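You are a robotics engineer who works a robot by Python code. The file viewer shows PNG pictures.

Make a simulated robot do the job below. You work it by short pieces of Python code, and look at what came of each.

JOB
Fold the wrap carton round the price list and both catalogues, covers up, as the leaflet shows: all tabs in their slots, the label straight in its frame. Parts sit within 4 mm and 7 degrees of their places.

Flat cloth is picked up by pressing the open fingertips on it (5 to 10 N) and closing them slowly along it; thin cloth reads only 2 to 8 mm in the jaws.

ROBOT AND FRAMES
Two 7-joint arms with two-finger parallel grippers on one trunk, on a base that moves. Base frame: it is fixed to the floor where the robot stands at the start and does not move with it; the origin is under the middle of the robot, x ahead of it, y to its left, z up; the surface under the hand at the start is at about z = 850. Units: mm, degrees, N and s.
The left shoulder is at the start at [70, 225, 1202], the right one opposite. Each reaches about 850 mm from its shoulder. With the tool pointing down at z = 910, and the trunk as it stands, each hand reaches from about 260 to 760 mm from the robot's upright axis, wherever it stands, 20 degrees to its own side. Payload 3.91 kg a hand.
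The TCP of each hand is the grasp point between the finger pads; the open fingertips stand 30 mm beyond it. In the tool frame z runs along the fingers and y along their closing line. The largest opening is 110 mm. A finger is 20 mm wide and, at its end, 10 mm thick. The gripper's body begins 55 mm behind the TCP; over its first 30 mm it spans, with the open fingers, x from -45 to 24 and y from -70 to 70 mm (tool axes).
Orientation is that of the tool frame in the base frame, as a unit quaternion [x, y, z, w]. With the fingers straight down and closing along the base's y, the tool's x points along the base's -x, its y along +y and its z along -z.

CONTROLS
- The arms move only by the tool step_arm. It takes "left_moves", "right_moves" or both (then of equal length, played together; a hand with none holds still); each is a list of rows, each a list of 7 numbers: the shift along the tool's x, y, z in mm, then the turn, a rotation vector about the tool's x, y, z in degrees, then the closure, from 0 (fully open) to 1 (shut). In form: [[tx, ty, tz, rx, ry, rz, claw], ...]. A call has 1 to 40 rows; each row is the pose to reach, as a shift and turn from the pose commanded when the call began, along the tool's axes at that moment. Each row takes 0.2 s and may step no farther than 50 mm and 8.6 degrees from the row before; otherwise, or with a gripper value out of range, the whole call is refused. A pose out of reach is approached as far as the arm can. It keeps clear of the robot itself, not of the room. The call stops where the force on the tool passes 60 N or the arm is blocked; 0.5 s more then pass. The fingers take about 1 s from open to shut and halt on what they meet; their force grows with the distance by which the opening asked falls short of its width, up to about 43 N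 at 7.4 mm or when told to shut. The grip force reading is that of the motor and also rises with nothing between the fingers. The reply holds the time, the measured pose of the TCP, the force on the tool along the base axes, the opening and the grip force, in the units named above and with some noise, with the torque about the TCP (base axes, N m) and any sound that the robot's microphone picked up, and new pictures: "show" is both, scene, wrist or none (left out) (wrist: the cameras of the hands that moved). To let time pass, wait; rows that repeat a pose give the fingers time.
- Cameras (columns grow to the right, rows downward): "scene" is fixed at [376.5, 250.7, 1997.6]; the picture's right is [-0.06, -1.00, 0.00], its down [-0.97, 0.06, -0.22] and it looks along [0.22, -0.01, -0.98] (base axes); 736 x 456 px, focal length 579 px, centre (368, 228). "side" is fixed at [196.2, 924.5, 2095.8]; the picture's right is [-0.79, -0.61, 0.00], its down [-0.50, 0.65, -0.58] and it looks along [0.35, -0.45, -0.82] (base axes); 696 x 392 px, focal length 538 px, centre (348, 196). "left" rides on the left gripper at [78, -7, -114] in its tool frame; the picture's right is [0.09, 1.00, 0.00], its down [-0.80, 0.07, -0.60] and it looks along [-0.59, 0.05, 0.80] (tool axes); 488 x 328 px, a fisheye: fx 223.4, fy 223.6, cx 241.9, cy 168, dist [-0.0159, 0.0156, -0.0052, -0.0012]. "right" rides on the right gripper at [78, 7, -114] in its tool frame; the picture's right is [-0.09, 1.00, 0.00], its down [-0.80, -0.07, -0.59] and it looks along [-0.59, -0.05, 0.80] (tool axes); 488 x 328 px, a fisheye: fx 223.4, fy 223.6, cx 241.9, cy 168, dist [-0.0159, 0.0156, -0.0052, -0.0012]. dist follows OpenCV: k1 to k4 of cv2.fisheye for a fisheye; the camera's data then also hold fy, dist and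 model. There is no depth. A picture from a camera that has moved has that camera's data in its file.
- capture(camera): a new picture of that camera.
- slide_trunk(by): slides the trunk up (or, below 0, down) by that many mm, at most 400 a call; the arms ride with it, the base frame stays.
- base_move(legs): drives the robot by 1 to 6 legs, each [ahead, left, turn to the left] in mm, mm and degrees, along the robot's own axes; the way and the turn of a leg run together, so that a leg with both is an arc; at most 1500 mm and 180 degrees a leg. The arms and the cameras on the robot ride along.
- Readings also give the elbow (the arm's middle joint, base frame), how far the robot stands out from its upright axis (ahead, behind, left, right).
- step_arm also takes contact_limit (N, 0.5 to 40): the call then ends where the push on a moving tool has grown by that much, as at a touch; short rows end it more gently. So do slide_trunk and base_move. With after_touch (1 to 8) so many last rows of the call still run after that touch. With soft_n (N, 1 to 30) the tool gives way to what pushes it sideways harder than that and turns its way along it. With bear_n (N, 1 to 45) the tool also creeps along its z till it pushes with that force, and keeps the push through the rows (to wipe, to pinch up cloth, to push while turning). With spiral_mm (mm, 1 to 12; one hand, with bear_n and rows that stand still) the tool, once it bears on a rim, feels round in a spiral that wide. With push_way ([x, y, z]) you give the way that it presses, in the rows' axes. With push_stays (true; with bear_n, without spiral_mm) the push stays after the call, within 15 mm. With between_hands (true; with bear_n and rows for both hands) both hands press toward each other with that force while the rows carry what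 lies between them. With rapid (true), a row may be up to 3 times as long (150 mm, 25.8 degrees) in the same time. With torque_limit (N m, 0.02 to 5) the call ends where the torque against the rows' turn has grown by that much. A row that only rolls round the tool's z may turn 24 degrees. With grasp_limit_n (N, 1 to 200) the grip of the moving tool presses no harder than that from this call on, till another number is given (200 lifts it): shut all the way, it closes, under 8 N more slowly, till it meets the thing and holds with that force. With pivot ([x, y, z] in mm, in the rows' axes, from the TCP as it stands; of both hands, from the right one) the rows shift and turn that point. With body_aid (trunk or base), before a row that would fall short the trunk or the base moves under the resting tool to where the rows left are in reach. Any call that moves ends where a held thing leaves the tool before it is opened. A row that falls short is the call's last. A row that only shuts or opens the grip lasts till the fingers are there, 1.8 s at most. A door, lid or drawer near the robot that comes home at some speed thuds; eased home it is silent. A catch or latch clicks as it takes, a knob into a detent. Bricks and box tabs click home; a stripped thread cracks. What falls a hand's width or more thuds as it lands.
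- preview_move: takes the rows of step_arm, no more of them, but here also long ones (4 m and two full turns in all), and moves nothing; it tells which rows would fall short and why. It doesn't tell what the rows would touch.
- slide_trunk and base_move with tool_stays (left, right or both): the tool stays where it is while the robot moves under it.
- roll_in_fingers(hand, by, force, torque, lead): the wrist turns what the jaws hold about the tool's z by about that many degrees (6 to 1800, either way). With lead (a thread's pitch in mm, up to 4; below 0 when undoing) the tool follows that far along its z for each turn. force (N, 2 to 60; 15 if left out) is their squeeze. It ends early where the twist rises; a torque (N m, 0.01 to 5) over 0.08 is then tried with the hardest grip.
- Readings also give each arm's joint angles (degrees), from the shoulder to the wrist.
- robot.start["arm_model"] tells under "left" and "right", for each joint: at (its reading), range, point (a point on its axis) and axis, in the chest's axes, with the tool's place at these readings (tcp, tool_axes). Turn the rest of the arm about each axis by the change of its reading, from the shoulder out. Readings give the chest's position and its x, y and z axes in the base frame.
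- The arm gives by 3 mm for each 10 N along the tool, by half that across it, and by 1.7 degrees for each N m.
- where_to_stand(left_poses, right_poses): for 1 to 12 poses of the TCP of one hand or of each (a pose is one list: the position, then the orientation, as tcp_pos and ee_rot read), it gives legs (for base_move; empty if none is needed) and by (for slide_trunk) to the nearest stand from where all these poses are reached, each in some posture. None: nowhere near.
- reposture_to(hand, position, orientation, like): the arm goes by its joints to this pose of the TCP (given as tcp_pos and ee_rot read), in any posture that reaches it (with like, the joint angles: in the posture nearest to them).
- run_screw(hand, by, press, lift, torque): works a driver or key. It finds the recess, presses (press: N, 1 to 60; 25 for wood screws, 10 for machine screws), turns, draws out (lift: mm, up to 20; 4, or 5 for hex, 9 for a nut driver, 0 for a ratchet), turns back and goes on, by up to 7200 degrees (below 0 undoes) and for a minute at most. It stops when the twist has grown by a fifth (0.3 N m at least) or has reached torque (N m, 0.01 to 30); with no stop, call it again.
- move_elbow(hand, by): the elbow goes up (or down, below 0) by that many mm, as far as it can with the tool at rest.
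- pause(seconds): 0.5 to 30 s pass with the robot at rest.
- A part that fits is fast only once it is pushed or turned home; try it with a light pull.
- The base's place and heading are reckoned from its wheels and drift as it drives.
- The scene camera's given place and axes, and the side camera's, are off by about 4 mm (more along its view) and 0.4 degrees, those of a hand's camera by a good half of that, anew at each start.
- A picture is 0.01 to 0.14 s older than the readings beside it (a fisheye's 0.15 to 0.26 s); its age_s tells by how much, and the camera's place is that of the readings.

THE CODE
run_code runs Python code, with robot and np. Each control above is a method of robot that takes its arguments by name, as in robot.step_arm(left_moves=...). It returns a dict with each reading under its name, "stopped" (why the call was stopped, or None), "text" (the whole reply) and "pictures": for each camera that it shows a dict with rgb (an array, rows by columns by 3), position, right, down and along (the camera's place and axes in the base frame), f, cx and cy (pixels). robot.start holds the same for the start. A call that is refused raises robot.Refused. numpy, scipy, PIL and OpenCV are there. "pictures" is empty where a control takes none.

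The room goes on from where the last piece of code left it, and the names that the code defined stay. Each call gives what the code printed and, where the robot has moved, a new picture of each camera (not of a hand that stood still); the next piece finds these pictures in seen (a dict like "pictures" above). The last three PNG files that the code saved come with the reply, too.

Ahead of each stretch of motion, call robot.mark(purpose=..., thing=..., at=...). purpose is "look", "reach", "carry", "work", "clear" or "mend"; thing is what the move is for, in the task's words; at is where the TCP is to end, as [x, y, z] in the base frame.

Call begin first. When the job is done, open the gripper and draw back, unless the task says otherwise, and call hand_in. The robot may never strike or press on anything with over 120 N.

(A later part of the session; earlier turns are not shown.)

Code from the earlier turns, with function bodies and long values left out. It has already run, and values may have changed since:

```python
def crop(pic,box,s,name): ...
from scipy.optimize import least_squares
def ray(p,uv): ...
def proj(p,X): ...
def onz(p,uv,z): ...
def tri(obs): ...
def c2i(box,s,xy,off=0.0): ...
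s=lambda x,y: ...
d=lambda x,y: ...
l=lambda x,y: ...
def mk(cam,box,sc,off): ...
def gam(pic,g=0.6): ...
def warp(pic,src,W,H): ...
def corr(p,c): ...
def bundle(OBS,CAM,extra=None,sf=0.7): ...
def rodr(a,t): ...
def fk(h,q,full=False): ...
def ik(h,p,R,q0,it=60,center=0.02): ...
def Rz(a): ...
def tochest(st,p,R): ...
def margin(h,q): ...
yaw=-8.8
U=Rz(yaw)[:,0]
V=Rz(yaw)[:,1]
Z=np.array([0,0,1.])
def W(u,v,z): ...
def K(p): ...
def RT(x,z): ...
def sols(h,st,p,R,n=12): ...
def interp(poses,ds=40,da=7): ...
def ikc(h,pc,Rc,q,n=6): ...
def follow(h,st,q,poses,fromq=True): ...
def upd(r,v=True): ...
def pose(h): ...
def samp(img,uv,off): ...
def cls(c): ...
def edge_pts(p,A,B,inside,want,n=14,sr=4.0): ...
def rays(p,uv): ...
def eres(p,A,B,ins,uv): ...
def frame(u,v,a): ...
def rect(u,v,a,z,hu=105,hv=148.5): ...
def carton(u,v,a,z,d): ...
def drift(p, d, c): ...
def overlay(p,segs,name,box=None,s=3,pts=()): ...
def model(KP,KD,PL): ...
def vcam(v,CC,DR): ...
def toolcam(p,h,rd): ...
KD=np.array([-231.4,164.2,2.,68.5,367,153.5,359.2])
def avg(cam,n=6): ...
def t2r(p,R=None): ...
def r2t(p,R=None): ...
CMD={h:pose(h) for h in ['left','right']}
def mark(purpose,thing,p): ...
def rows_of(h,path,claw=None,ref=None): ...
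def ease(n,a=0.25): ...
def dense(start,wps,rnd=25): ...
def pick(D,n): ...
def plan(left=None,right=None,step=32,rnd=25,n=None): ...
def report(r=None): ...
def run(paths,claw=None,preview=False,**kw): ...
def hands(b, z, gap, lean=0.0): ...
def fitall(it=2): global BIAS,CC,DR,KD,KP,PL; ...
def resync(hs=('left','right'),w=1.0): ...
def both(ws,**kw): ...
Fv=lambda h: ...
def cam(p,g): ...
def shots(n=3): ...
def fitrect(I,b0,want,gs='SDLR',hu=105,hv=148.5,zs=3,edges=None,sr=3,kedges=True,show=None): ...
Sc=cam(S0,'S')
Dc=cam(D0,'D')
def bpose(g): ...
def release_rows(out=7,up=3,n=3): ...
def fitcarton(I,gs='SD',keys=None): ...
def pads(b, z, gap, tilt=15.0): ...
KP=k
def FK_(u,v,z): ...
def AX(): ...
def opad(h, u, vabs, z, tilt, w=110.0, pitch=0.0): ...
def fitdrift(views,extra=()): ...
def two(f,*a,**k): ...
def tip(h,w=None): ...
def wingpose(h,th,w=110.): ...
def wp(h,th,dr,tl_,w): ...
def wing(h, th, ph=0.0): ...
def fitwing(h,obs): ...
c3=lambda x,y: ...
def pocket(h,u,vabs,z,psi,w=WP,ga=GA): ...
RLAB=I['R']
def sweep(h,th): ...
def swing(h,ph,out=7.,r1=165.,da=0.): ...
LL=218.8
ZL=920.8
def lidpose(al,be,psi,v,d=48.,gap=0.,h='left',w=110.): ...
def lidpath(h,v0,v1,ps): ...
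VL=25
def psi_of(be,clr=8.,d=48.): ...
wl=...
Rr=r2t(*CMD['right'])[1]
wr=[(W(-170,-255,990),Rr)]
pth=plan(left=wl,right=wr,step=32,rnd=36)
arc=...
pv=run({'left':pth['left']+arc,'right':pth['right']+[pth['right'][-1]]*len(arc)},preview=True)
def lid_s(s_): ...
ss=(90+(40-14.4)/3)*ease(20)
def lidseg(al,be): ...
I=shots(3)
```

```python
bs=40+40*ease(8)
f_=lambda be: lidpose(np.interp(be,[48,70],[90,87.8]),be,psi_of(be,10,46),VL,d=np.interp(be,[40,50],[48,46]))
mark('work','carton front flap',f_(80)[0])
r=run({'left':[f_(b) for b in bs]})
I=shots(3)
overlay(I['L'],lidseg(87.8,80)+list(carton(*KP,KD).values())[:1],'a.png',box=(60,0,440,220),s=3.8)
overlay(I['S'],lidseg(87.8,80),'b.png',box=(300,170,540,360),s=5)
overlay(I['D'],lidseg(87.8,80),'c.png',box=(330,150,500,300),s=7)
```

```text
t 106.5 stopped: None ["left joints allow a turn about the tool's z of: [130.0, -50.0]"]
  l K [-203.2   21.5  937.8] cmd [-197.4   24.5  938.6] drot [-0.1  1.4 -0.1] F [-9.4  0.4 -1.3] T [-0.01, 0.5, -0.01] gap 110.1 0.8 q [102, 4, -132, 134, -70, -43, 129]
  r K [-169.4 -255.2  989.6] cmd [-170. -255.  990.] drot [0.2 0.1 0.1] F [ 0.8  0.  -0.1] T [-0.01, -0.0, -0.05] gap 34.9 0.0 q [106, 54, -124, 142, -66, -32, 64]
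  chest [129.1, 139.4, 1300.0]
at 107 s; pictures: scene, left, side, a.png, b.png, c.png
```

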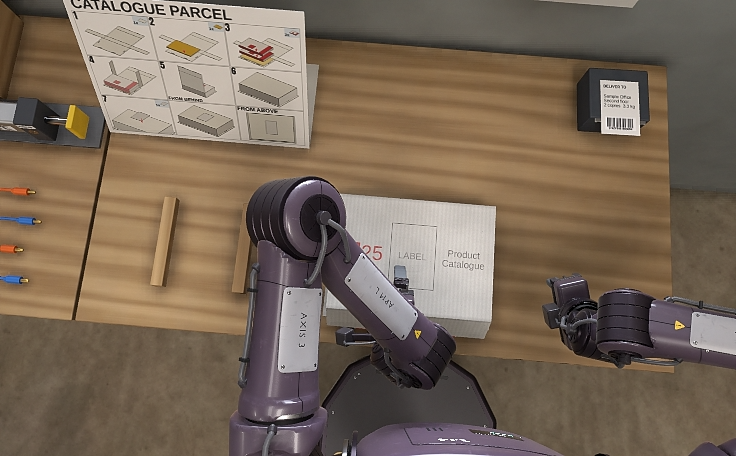

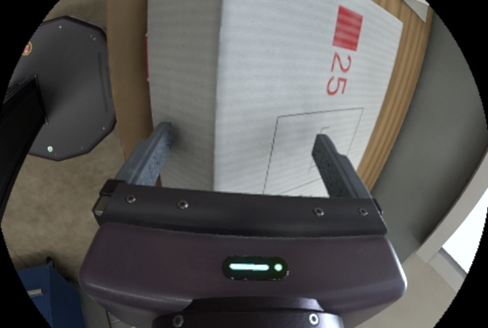

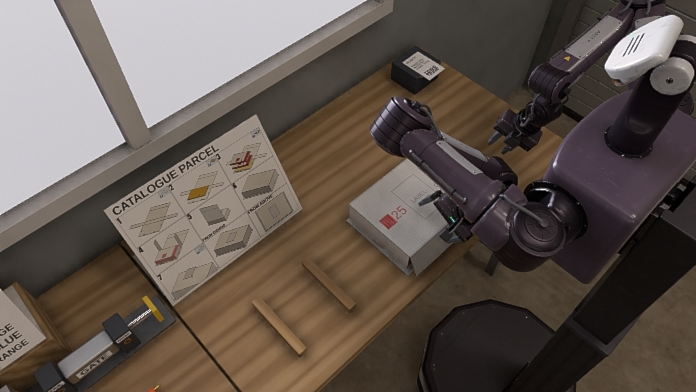

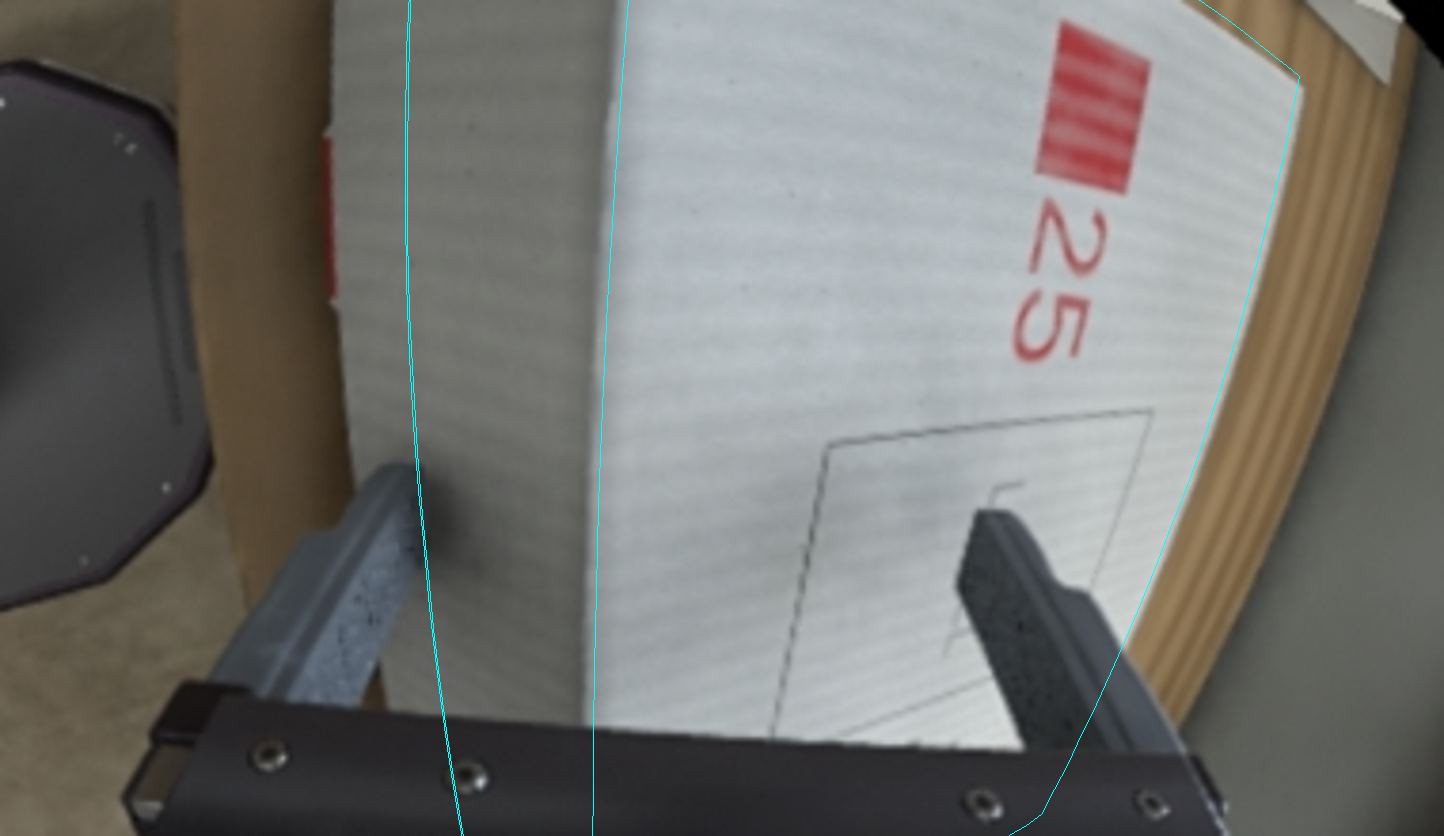

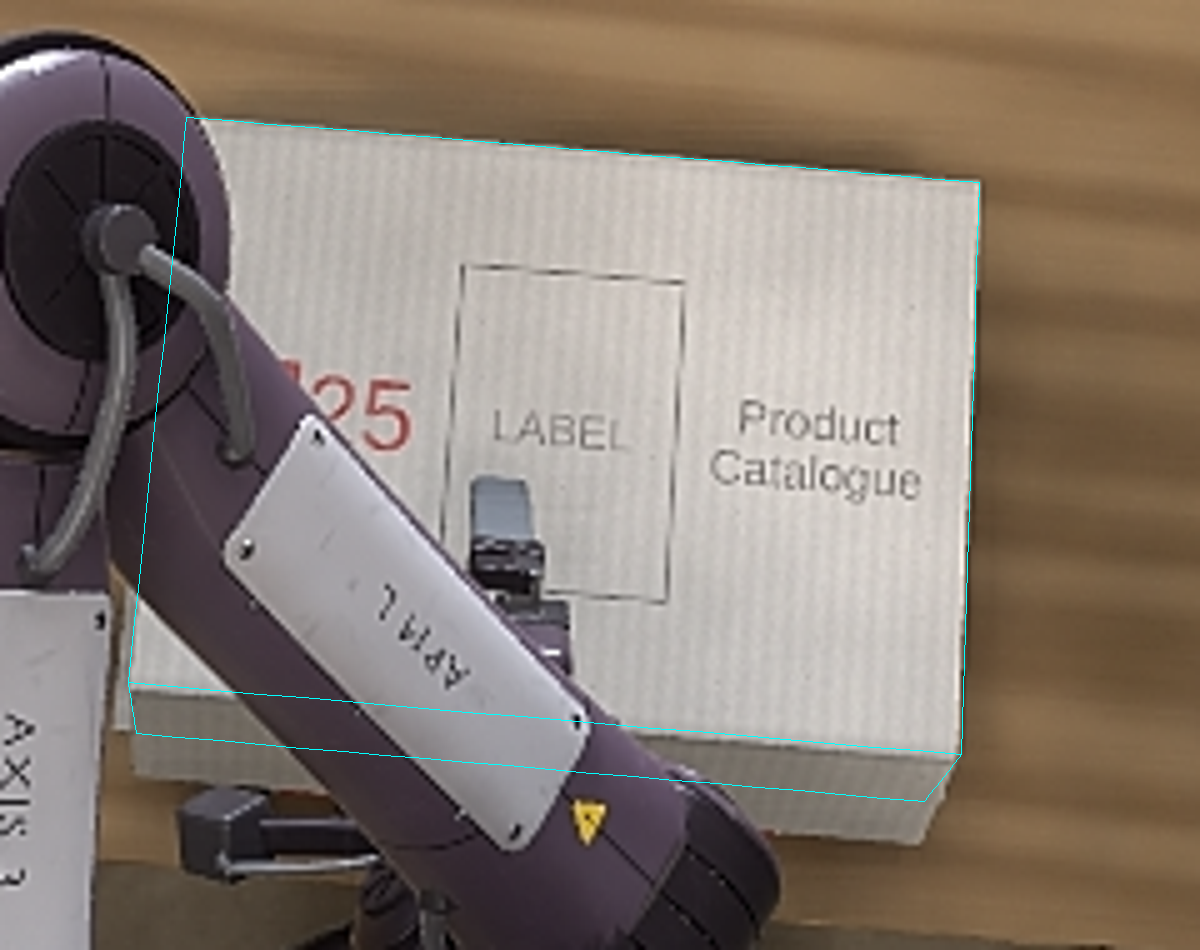

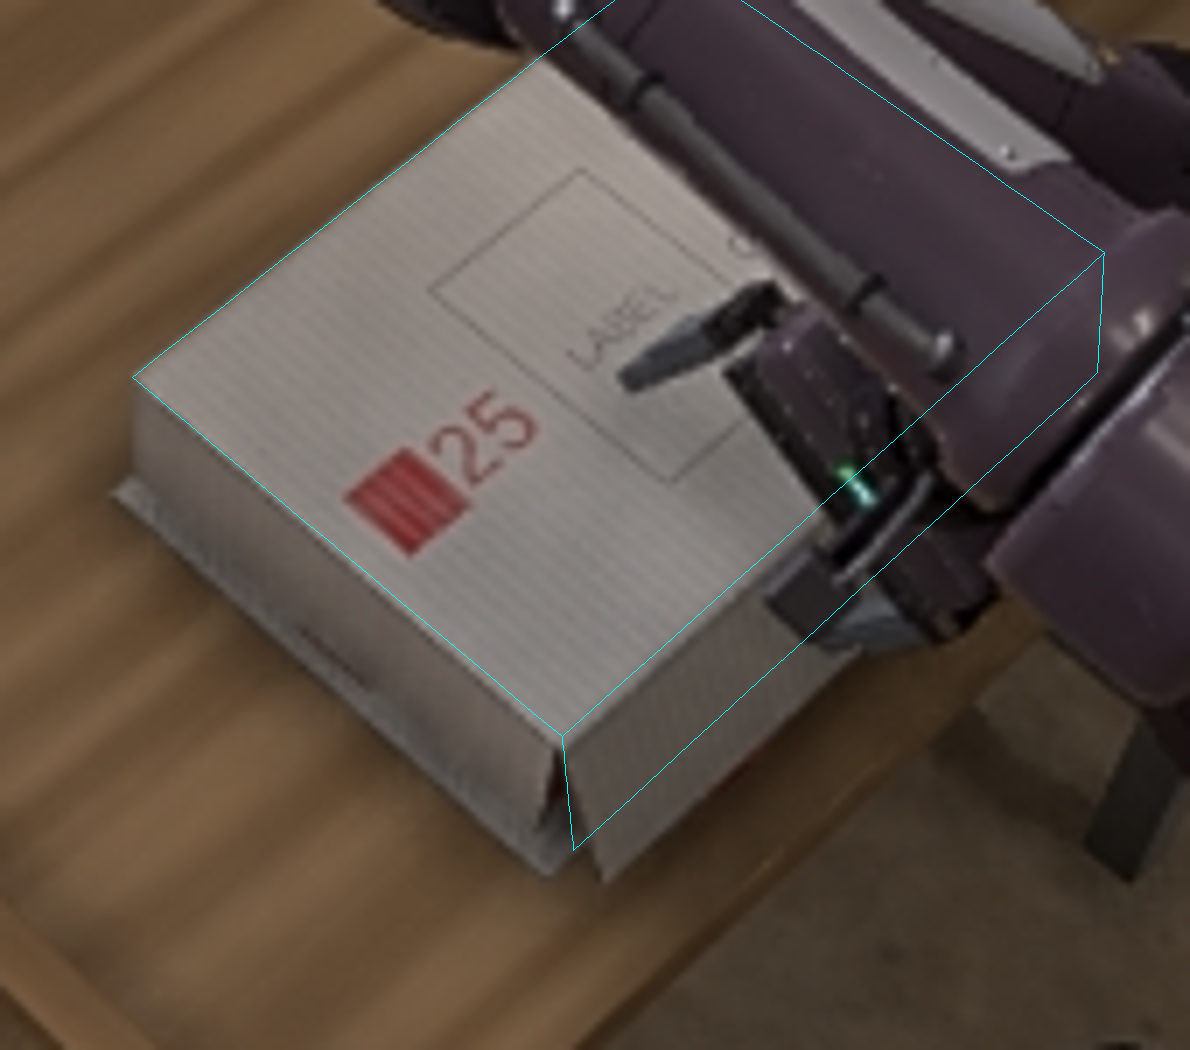

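```python
def ftip(h='left',y=-55):
    p,R=r2t(*pose(h)); return K(p+R@np.array([0,y,30.]))
print(ftip(),ftip(y=55))
def lidpt(al,be,i,v,LLx=LL):
    a=np.radians(al); g_=np.radians(al+be); P1=np.array([0.3,ZL])+LLx*np.array([-np.sin(a),np.cos(a)]); P2=P1+67.7*np.array([-np.sin(g_),np.cos(g_)])+1.5*np.array([np.cos(g_),np.sin(g_)])
    P1=P1+1.5*np.array([np.cos((a+g_)/2),np.sin((a+g_)/2)])
    P=(P1,P2)[i]; return FK_(P[0],v,P[1])
ob=[('S',0,-153,c2i((300,170),5,(961,759))),('S',1,-153,c2i((300,170),5,(921,845))),('S',0,153,c2i((300,170),5,(128,690))),('S',1,153,c2i((300,170),5,(135,776))),('D',0,153,c2i((330,150),7,(561,746))),('D',1,153,c2i((330,150),7,(605,884)))]
o=least_squares(lambda x:np.concatenate([proj(I[g],lidpt(x[0],x[1],i,v,x[2]))-uv for g,i,v,uv in ob]),[89,70,219]); print(o.x,o.fun)
for i in (0,1): print(K(lidpt(*o.x[:2],i,0,o.x[2])))
```

```text
[-236.2   21.4  884.6] [-140.5   21.5  938.8]
[ 89.7  65.4 219.3] [-0.5  0.1  0.1 -0.1  0.2 -0.3 -0.5  0.   0.4  0.2  0.2 -0.3]
[-219.4   -0.6  923.2]
[-248.4   -0.6  861.1]
at 107 s; pictures: none, as the robot has not moved
```

```python
def cmdtip(h='left',y=-55):
    p,R=r2t(*CMD[h]); return K(p+R@np.array([0,y,30.]))
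df=cmdtip()-ftip(); print(df)
def fp(al,be,d=41.5,psi=29.5,du=None,dz=None):
    p,R=lidpose(al,be,psi,VL,d=d); return (p+U*(df[0] if du is None else du)+Z*(df[2] if dz is None else dz),R)
seq=[(89.7,68),(89.6,72),(88.8,75),(87.8,78),(87.4,82),(87.4,86),(87.4,89)]
mark('work','carton front flap',fp(*seq[-1])[0])
r=run({'left':[fp(a,b) for a,b in seq]}); print(ftip(),ftip(y=55),cmdtip())
I=shots(3)
overlay(I['L'],list(carton(*KP,KD).values())[:1],'a.png',box=(60,0,440,220),s=3.8)
overlay(I['S'],lidseg(87.4,89)[:1],'b.png',box=(300,170,540,360),s=5)
overlay(I['D'],lidseg(87.4,89)[:1],'c.png',box=(330,150,500,300),s=7)
```

```text
[ 7.1  3.  -0. ]
t 108.2 stopped: None ["left joints allow a turn about the tool's z of: [150.0, -60.0]"]
  l K [-185.8   21.7  941.6] cmd [-181.8   24.5  942.6] drot [-0.2  0.9 -0.2] F [-7.1 -0.5  0. ] T [-0.05, 0.37, 0.05] gap 110.1 1.6 q [105, 8, -132, 134, -64, -40, 122]
  r K [-169.2 -255.5  989.4] cmd [-170. -255.  990.] drot [0.2 0.1 0.1] F [0.3 0.1 0.7] T [0.0, -0.01, -0.01] gap 34.9 0.1 q [106, 54, -124, 142, -66, -32, 64]
  chest [129.6, 139.0, 1300.1]
[-219.7   21.6  888.9] [-123.1   21.7  941.6] [-214.9   24.4  889.4]
at 108 s; pictures: scene, left, side, a.png, b.png, c.png
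```

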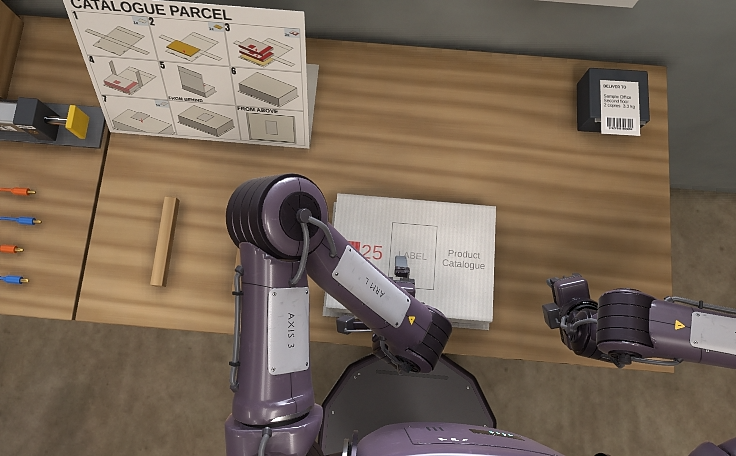

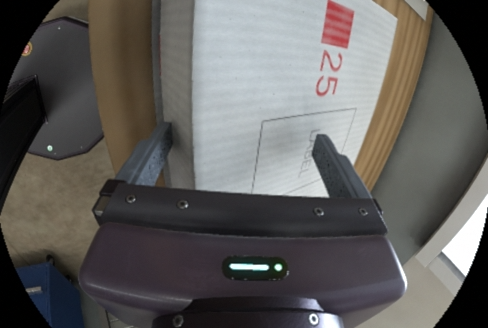

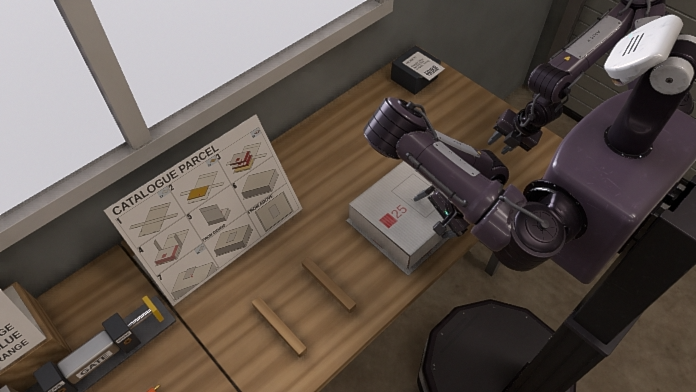

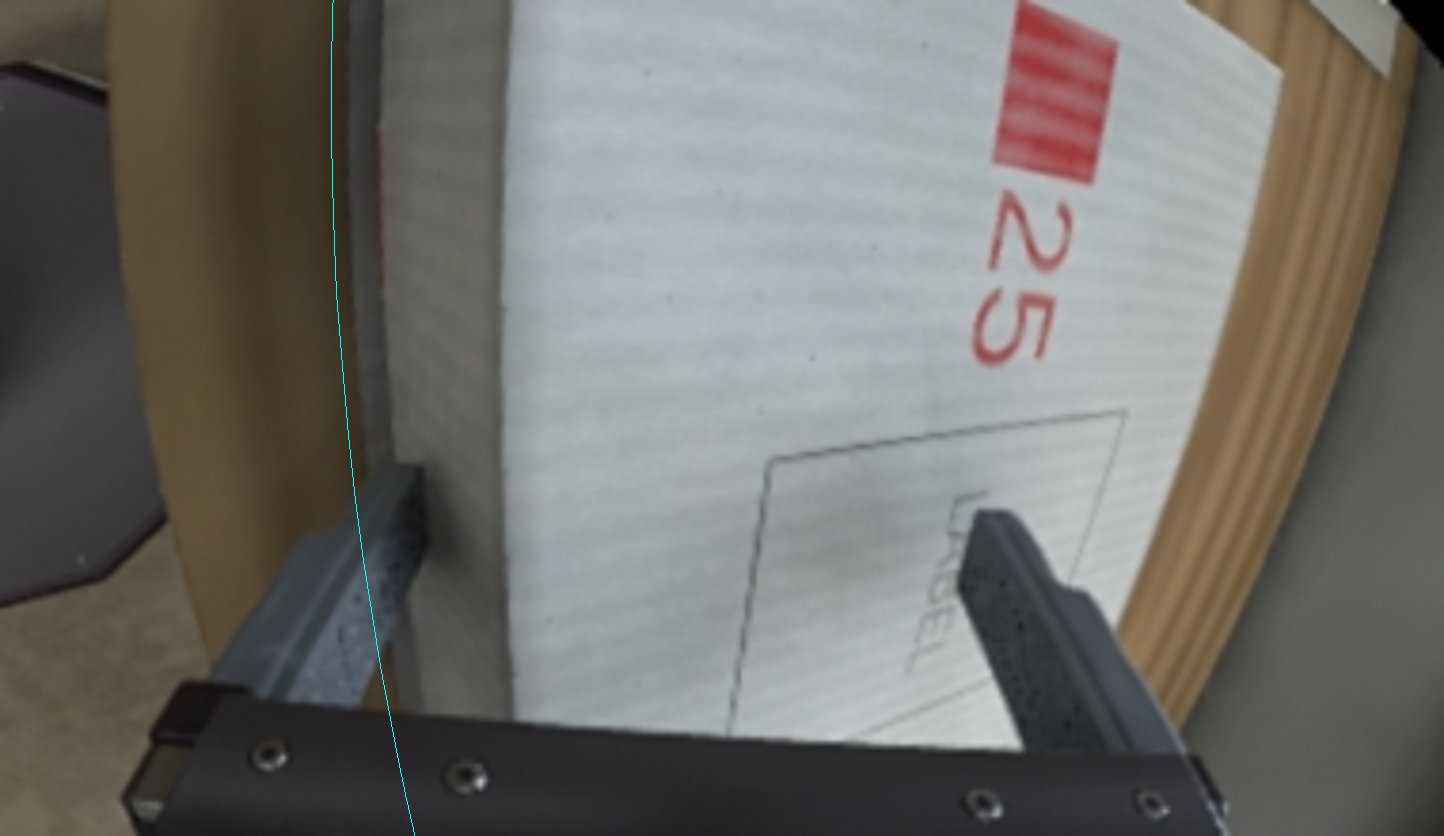

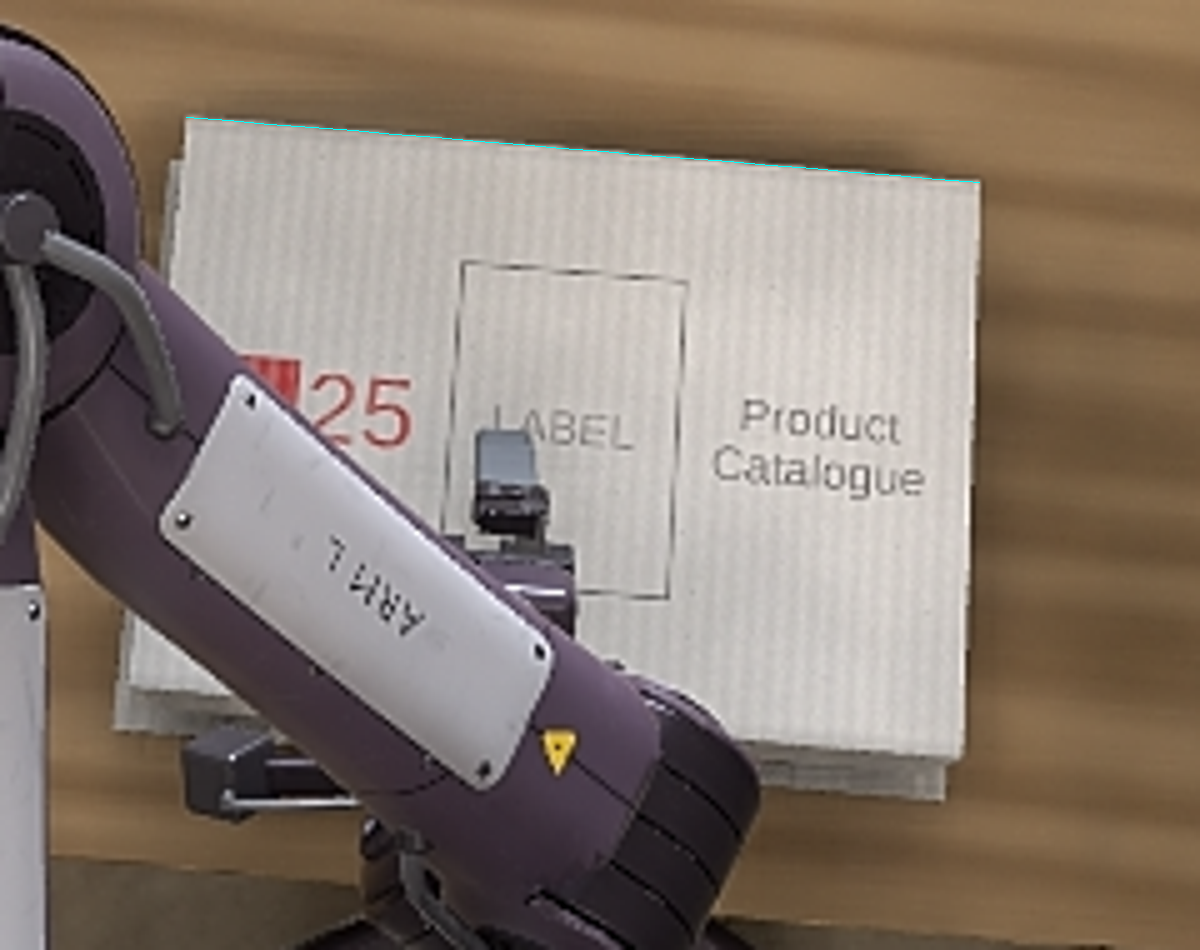

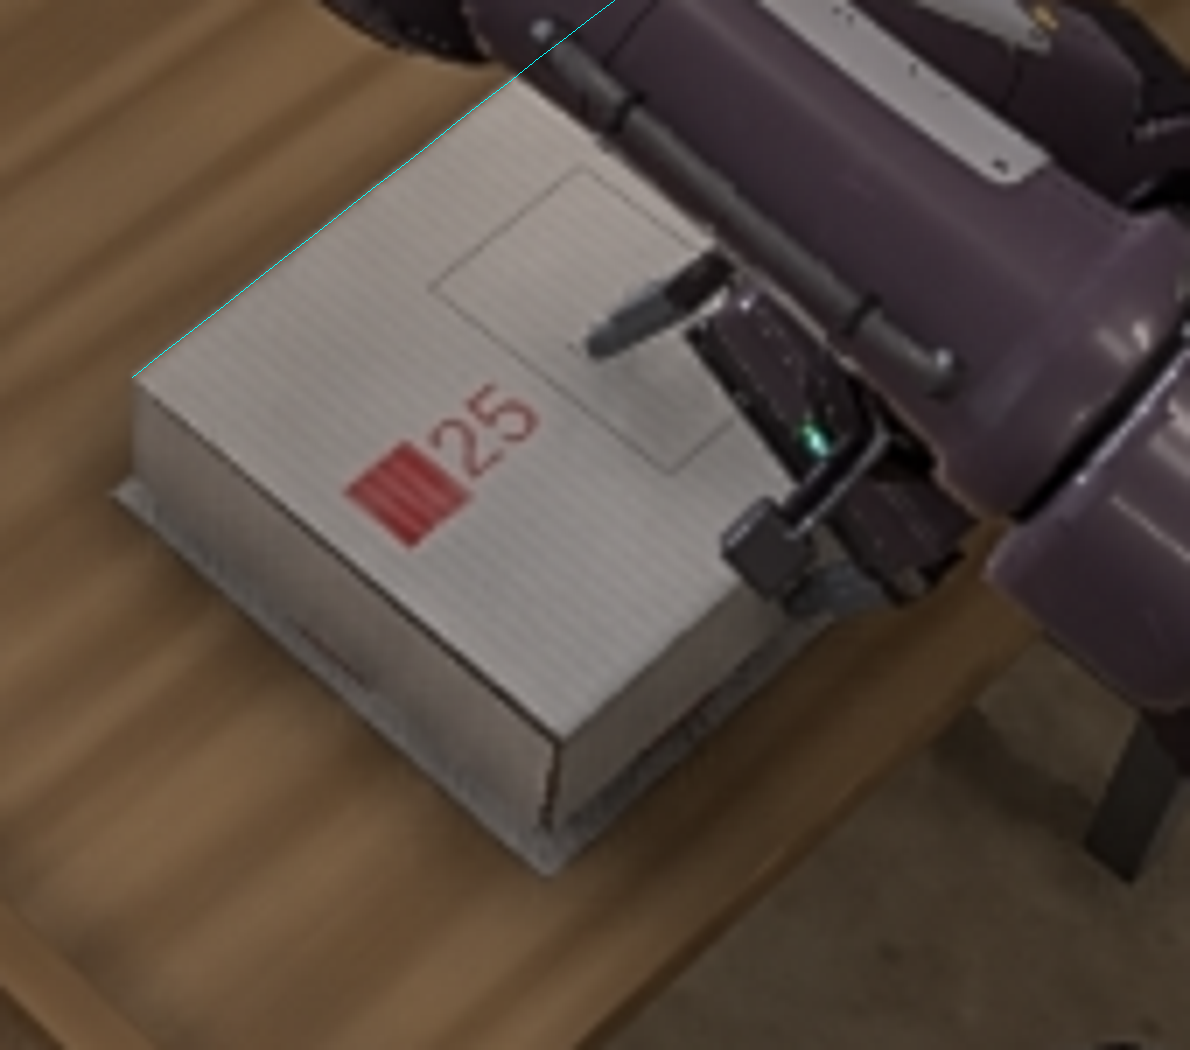

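```python
print(K(onz(I['S'],c2i((300,170),5,(946,779)),858)),K(onz(I['S'],c2i((300,170),5,(140,710)),858)))
def tp(u,z,psi):
    p_=np.radians(psi); uu,vv=AX(); zt=-Z*np.cos(p_)+uu*np.sin(p_); e=uu*np.cos(p_)+Z*np.sin(p_)
    return (W(u,24.4,z)-30*zt+55*e,RT(vv,zt))
seq=[(-214.9,888,28),(-214.9,886,26),(-214.9,884,24),(-214.9,882.5,22.3),(-214.9,881.5,21),(-214.9,881,19.7)]
mark('work','front tabs',tp(*seq[-1])[0])
r=run({'left':[tp(*a) for a in seq]}); print(ftip(),ftip(y=55),cmdtip())
I=shots(3)
crop(gam(I['L'],.7),(110,0,260,140),7,'a.png')
crop(I['S'],(300,250,540,360),6,'b.png')
crop(gam(I['D'],.7),(330,150,500,300),7,'c.png')
```

```text
[-222.2 -162.6  858. ] [-222.9  152.4  858. ]
t 109.7 stopped: None ["left joints allow a turn about the tool's z of: [290.0, -80.0]", 'heard: click, click']
  l K [-178.8   22.1  931.2] cmd [-173.2   24.5  927.8] drot [-0.2 -1.1  0.1] F [-12.2   0.6  11.9] T [0.03, -0.64, 0.01] gap 109.6 0.1 q [102, 17, -130, 129, -59, -32, 106]
  r K [-171.4 -256.   989.4] cmd [-170. -255.  990.] drot [ 0.2  0.1 -0. ] F [ 0.3 -0.6 -0.5] T [-0.02, -0.01, 0.01] gap 34.9 0.1 q [106, 54, -124, 142, -66, -32, 63]
  chest [127.2, 141.0, 1300.7]
[-219.6   21.8  883.6] [-116.8   22.3  922.7] [-214.9   24.4  881. ]
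at 110 s; pictures: scene, left, side, a.png, b.png, c.png
```

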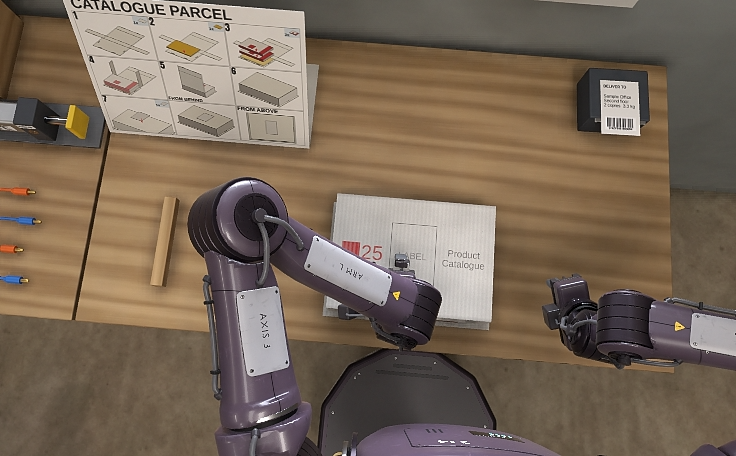

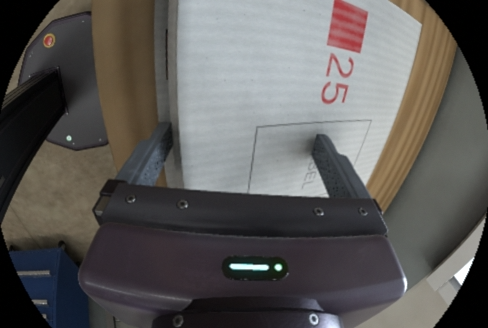

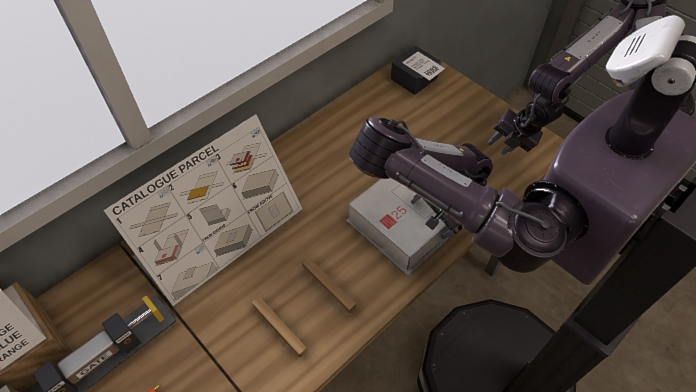

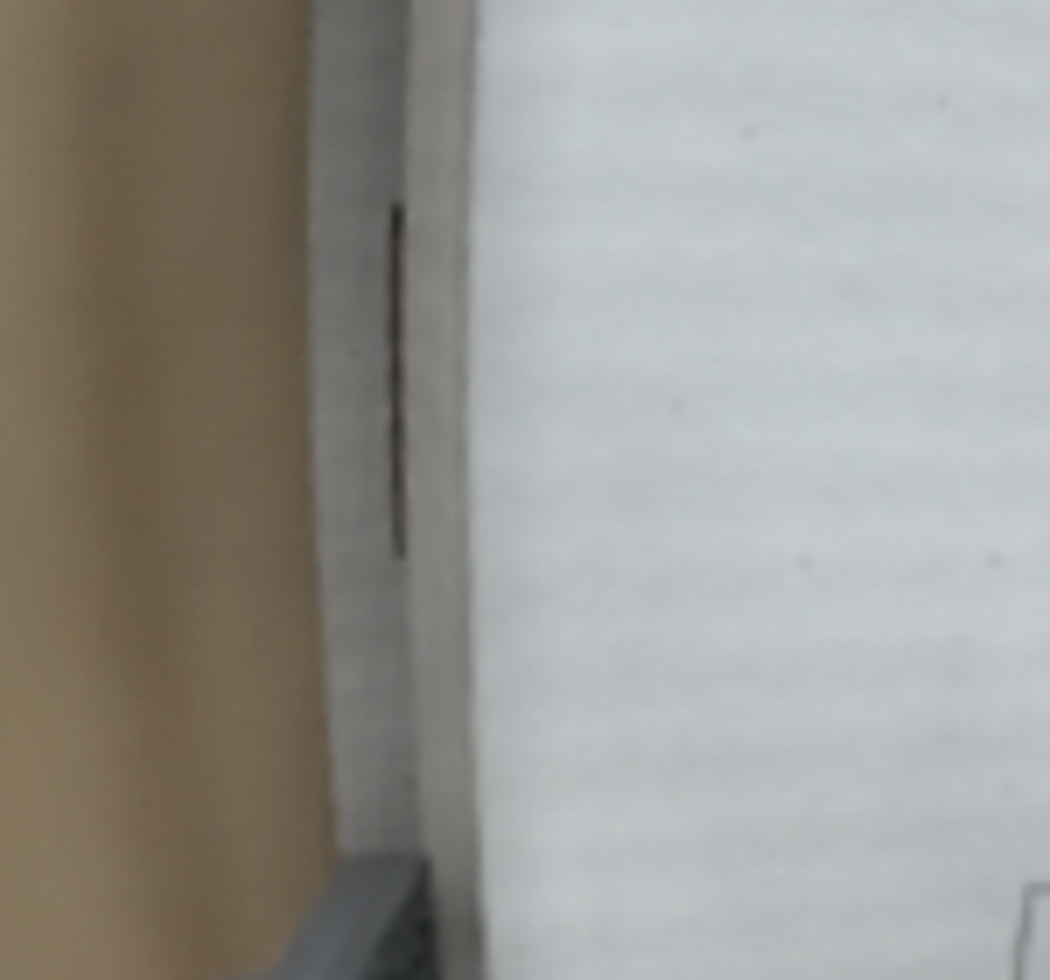

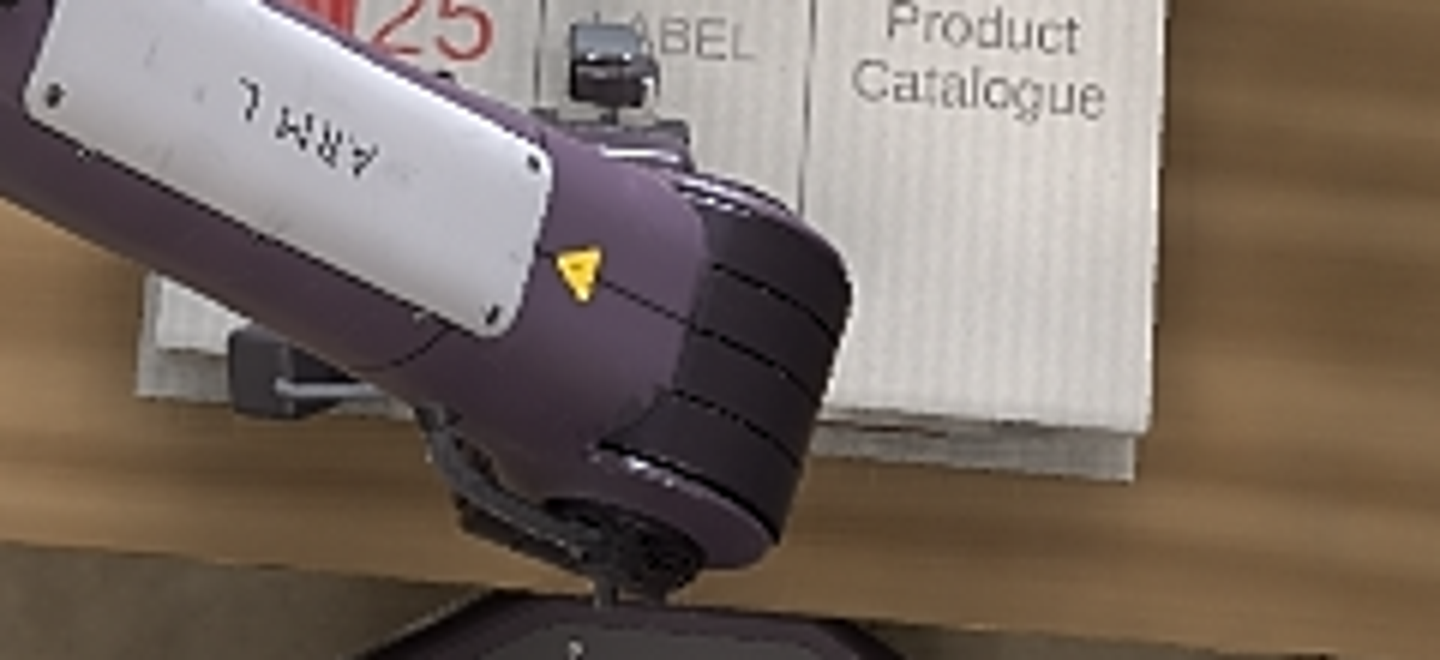

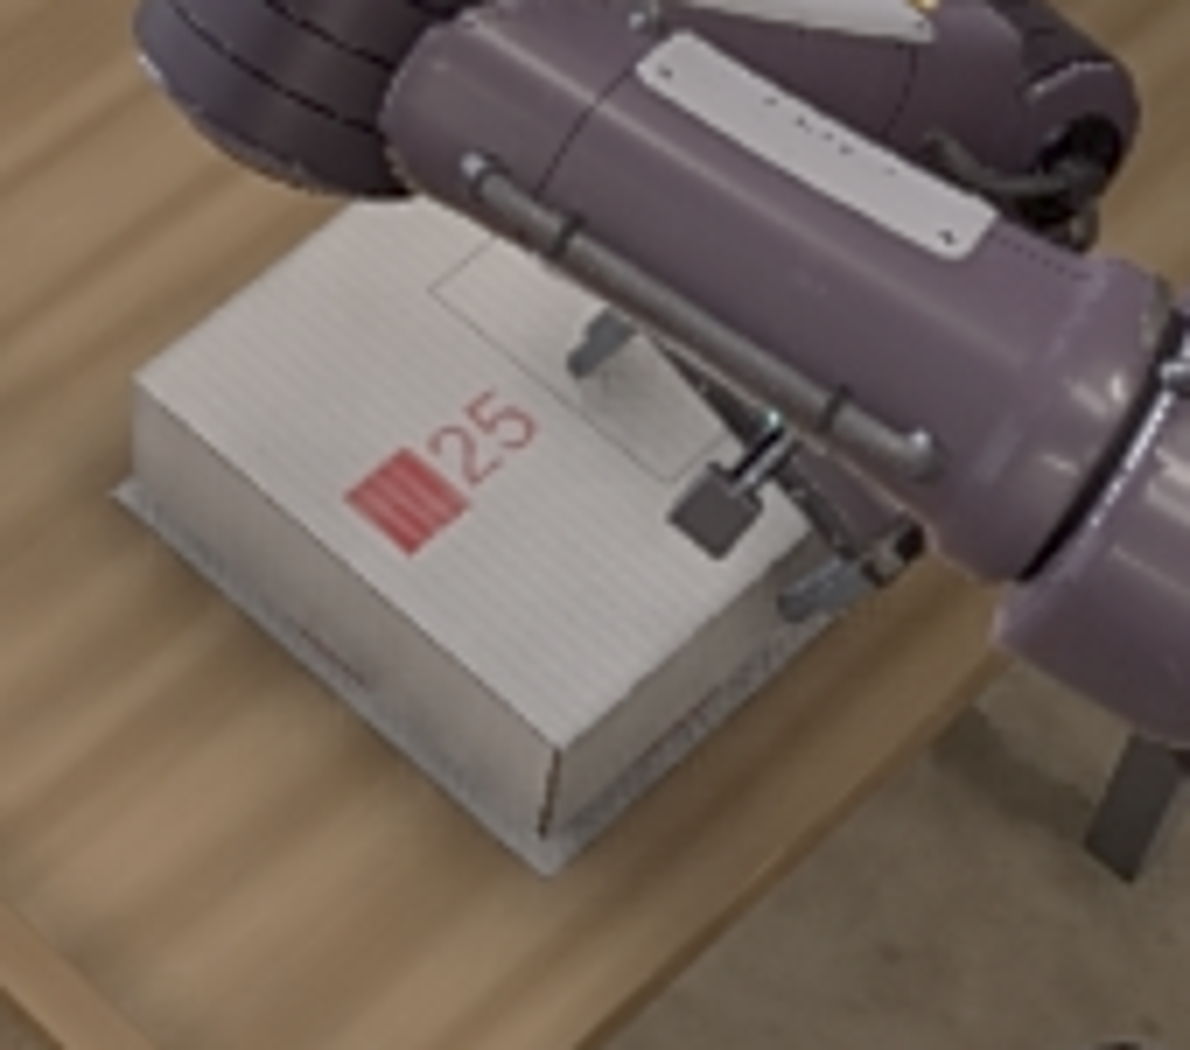

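```python
LB=fitrect({'S':Sc,'D':Dc,'R':RLAB},[226.8,-393.8,0.8,921],('w','kt'),'SDR',hu=58,hv=39,zs=3,sr=2,kedges=False)
def labpose(b,dz,psi=14.,du=-50.,dv=0.,tilt=0.):
    # lowest pad corner dz above the label's plane; pad middle at du along the label
    A=Rz(yaw+b[2]); uu,vv=A[:,0],A[:,1]; p_=np.radians(psi)
    zt=-Z*np.cos(p_)+uu*np.sin(p_); R=RT(uu,zt); c=frame(*b[:3])(du,dv,b[3]+dz+10*np.sin(p_))
    return (c-30*zt,R)
r1=[tp(-219,883,20.8),tp(-225,887,21.3),tp(-232,896,21)]
mark('clear','front tabs',r1[-1][0]); r=run({'left':r1})
resync(w=.6)
wl=[tp(-234,948,12),(W(-110,330,1040),RT(V,-Z))]
wr=[(W(60,-385,1015),RT(U-.3*V,-Z+.27*U)),labpose(LB,45),labpose(LB,18)]
pth=plan(left=wl,right=wr,step=32,rnd=36); print(len(pth['left']))
pv=run({'left':pth['left']+[pth['left'][-1]]*4,'right':pth['right']+[labpose(LB,-6),labpose(LB,40),labpose([-109,0,0,922.5],30),labpose([-109,0,0,922.5],0,11)]},preview=True)
if 'every row' in pv['text']:
    mark('reach','label',wr[-1][0]); r=run(pth,claw={'right':1-96/110})
    I=shots(3)
    overlay(I['R'],rect(*LB,58,39).values(),'a.png',box=(100,0,400,210),s=4.6)
    crop(I['S'],(300,170,540,360),5,'b.png')
```

```text
SDR [226.64, -392.48, 1.24, 921.32] cost 24.7 {'S': {'f': 24, 'b': 24, 'l': 24, 'r': 24}, 'D': {'f': 23, 'b': 24, 'l': 24, 'r': 24}, 'R': {'f': 19, 'b': 17, 'l': 22, 'r': 0}}
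t 110.9 stopped: None ["left joints allow a turn about the tool's z of: [290.0, -60.0]"]
  l K [-190.    22.7  943.6] cmd [-191.4   24.5  943.7] drot [-0.1 -0.3  0. ] F [-0.2 -0.1 -0.3] T [-0.0, 0.02, -0.01] gap 109.7 0.0 q [104, 16, -128, 133, -63, -33, 112]
  r K [-169.6 -255.9  990.2] cmd [-170. -255.  990.] drot [ 0.2  0.1 -0. ] F [0.1 0.1 1. ] T [0.0, -0.01, 0.01] gap 34.9 0.1 q [106, 54, -124, 142, -66, -32, 64]
  chest [131.2, 139.1, 1300.6]
14
every row is in reach
t 114.9 stopped: None ["left joints allow a turn about the tool's z of: [200.0, -140.0]", "right joints allow a turn about the tool's z of: [360.0, -120.0]"]
  l K [-110.6  328.4 1039.7] cmd [-110.  330. 1040.] drot [-0.1 -0.1  0. ] F [ 0.1  1.  -0.2] T [0.02, 0.02, 0.0] gap 109.7 0.1 q [123, 78, -127, 110, -84, 5, 31]
  r K [ 168.8 -393.5  970. ] cmd [ 169.4 -393.7  970.8] drot [-0.2 -0.3  0.1] F [-0.  -0.6 -0.3] T [0.04, 0.02, 0.02] gap 96.1 0.0 q [96, 28, -126, 49, -53, 19, -62]
  chest [133.0, 140.7, 1301.8]
at 115 s; pictures: scene, right, left, side, a.png, b.png
```

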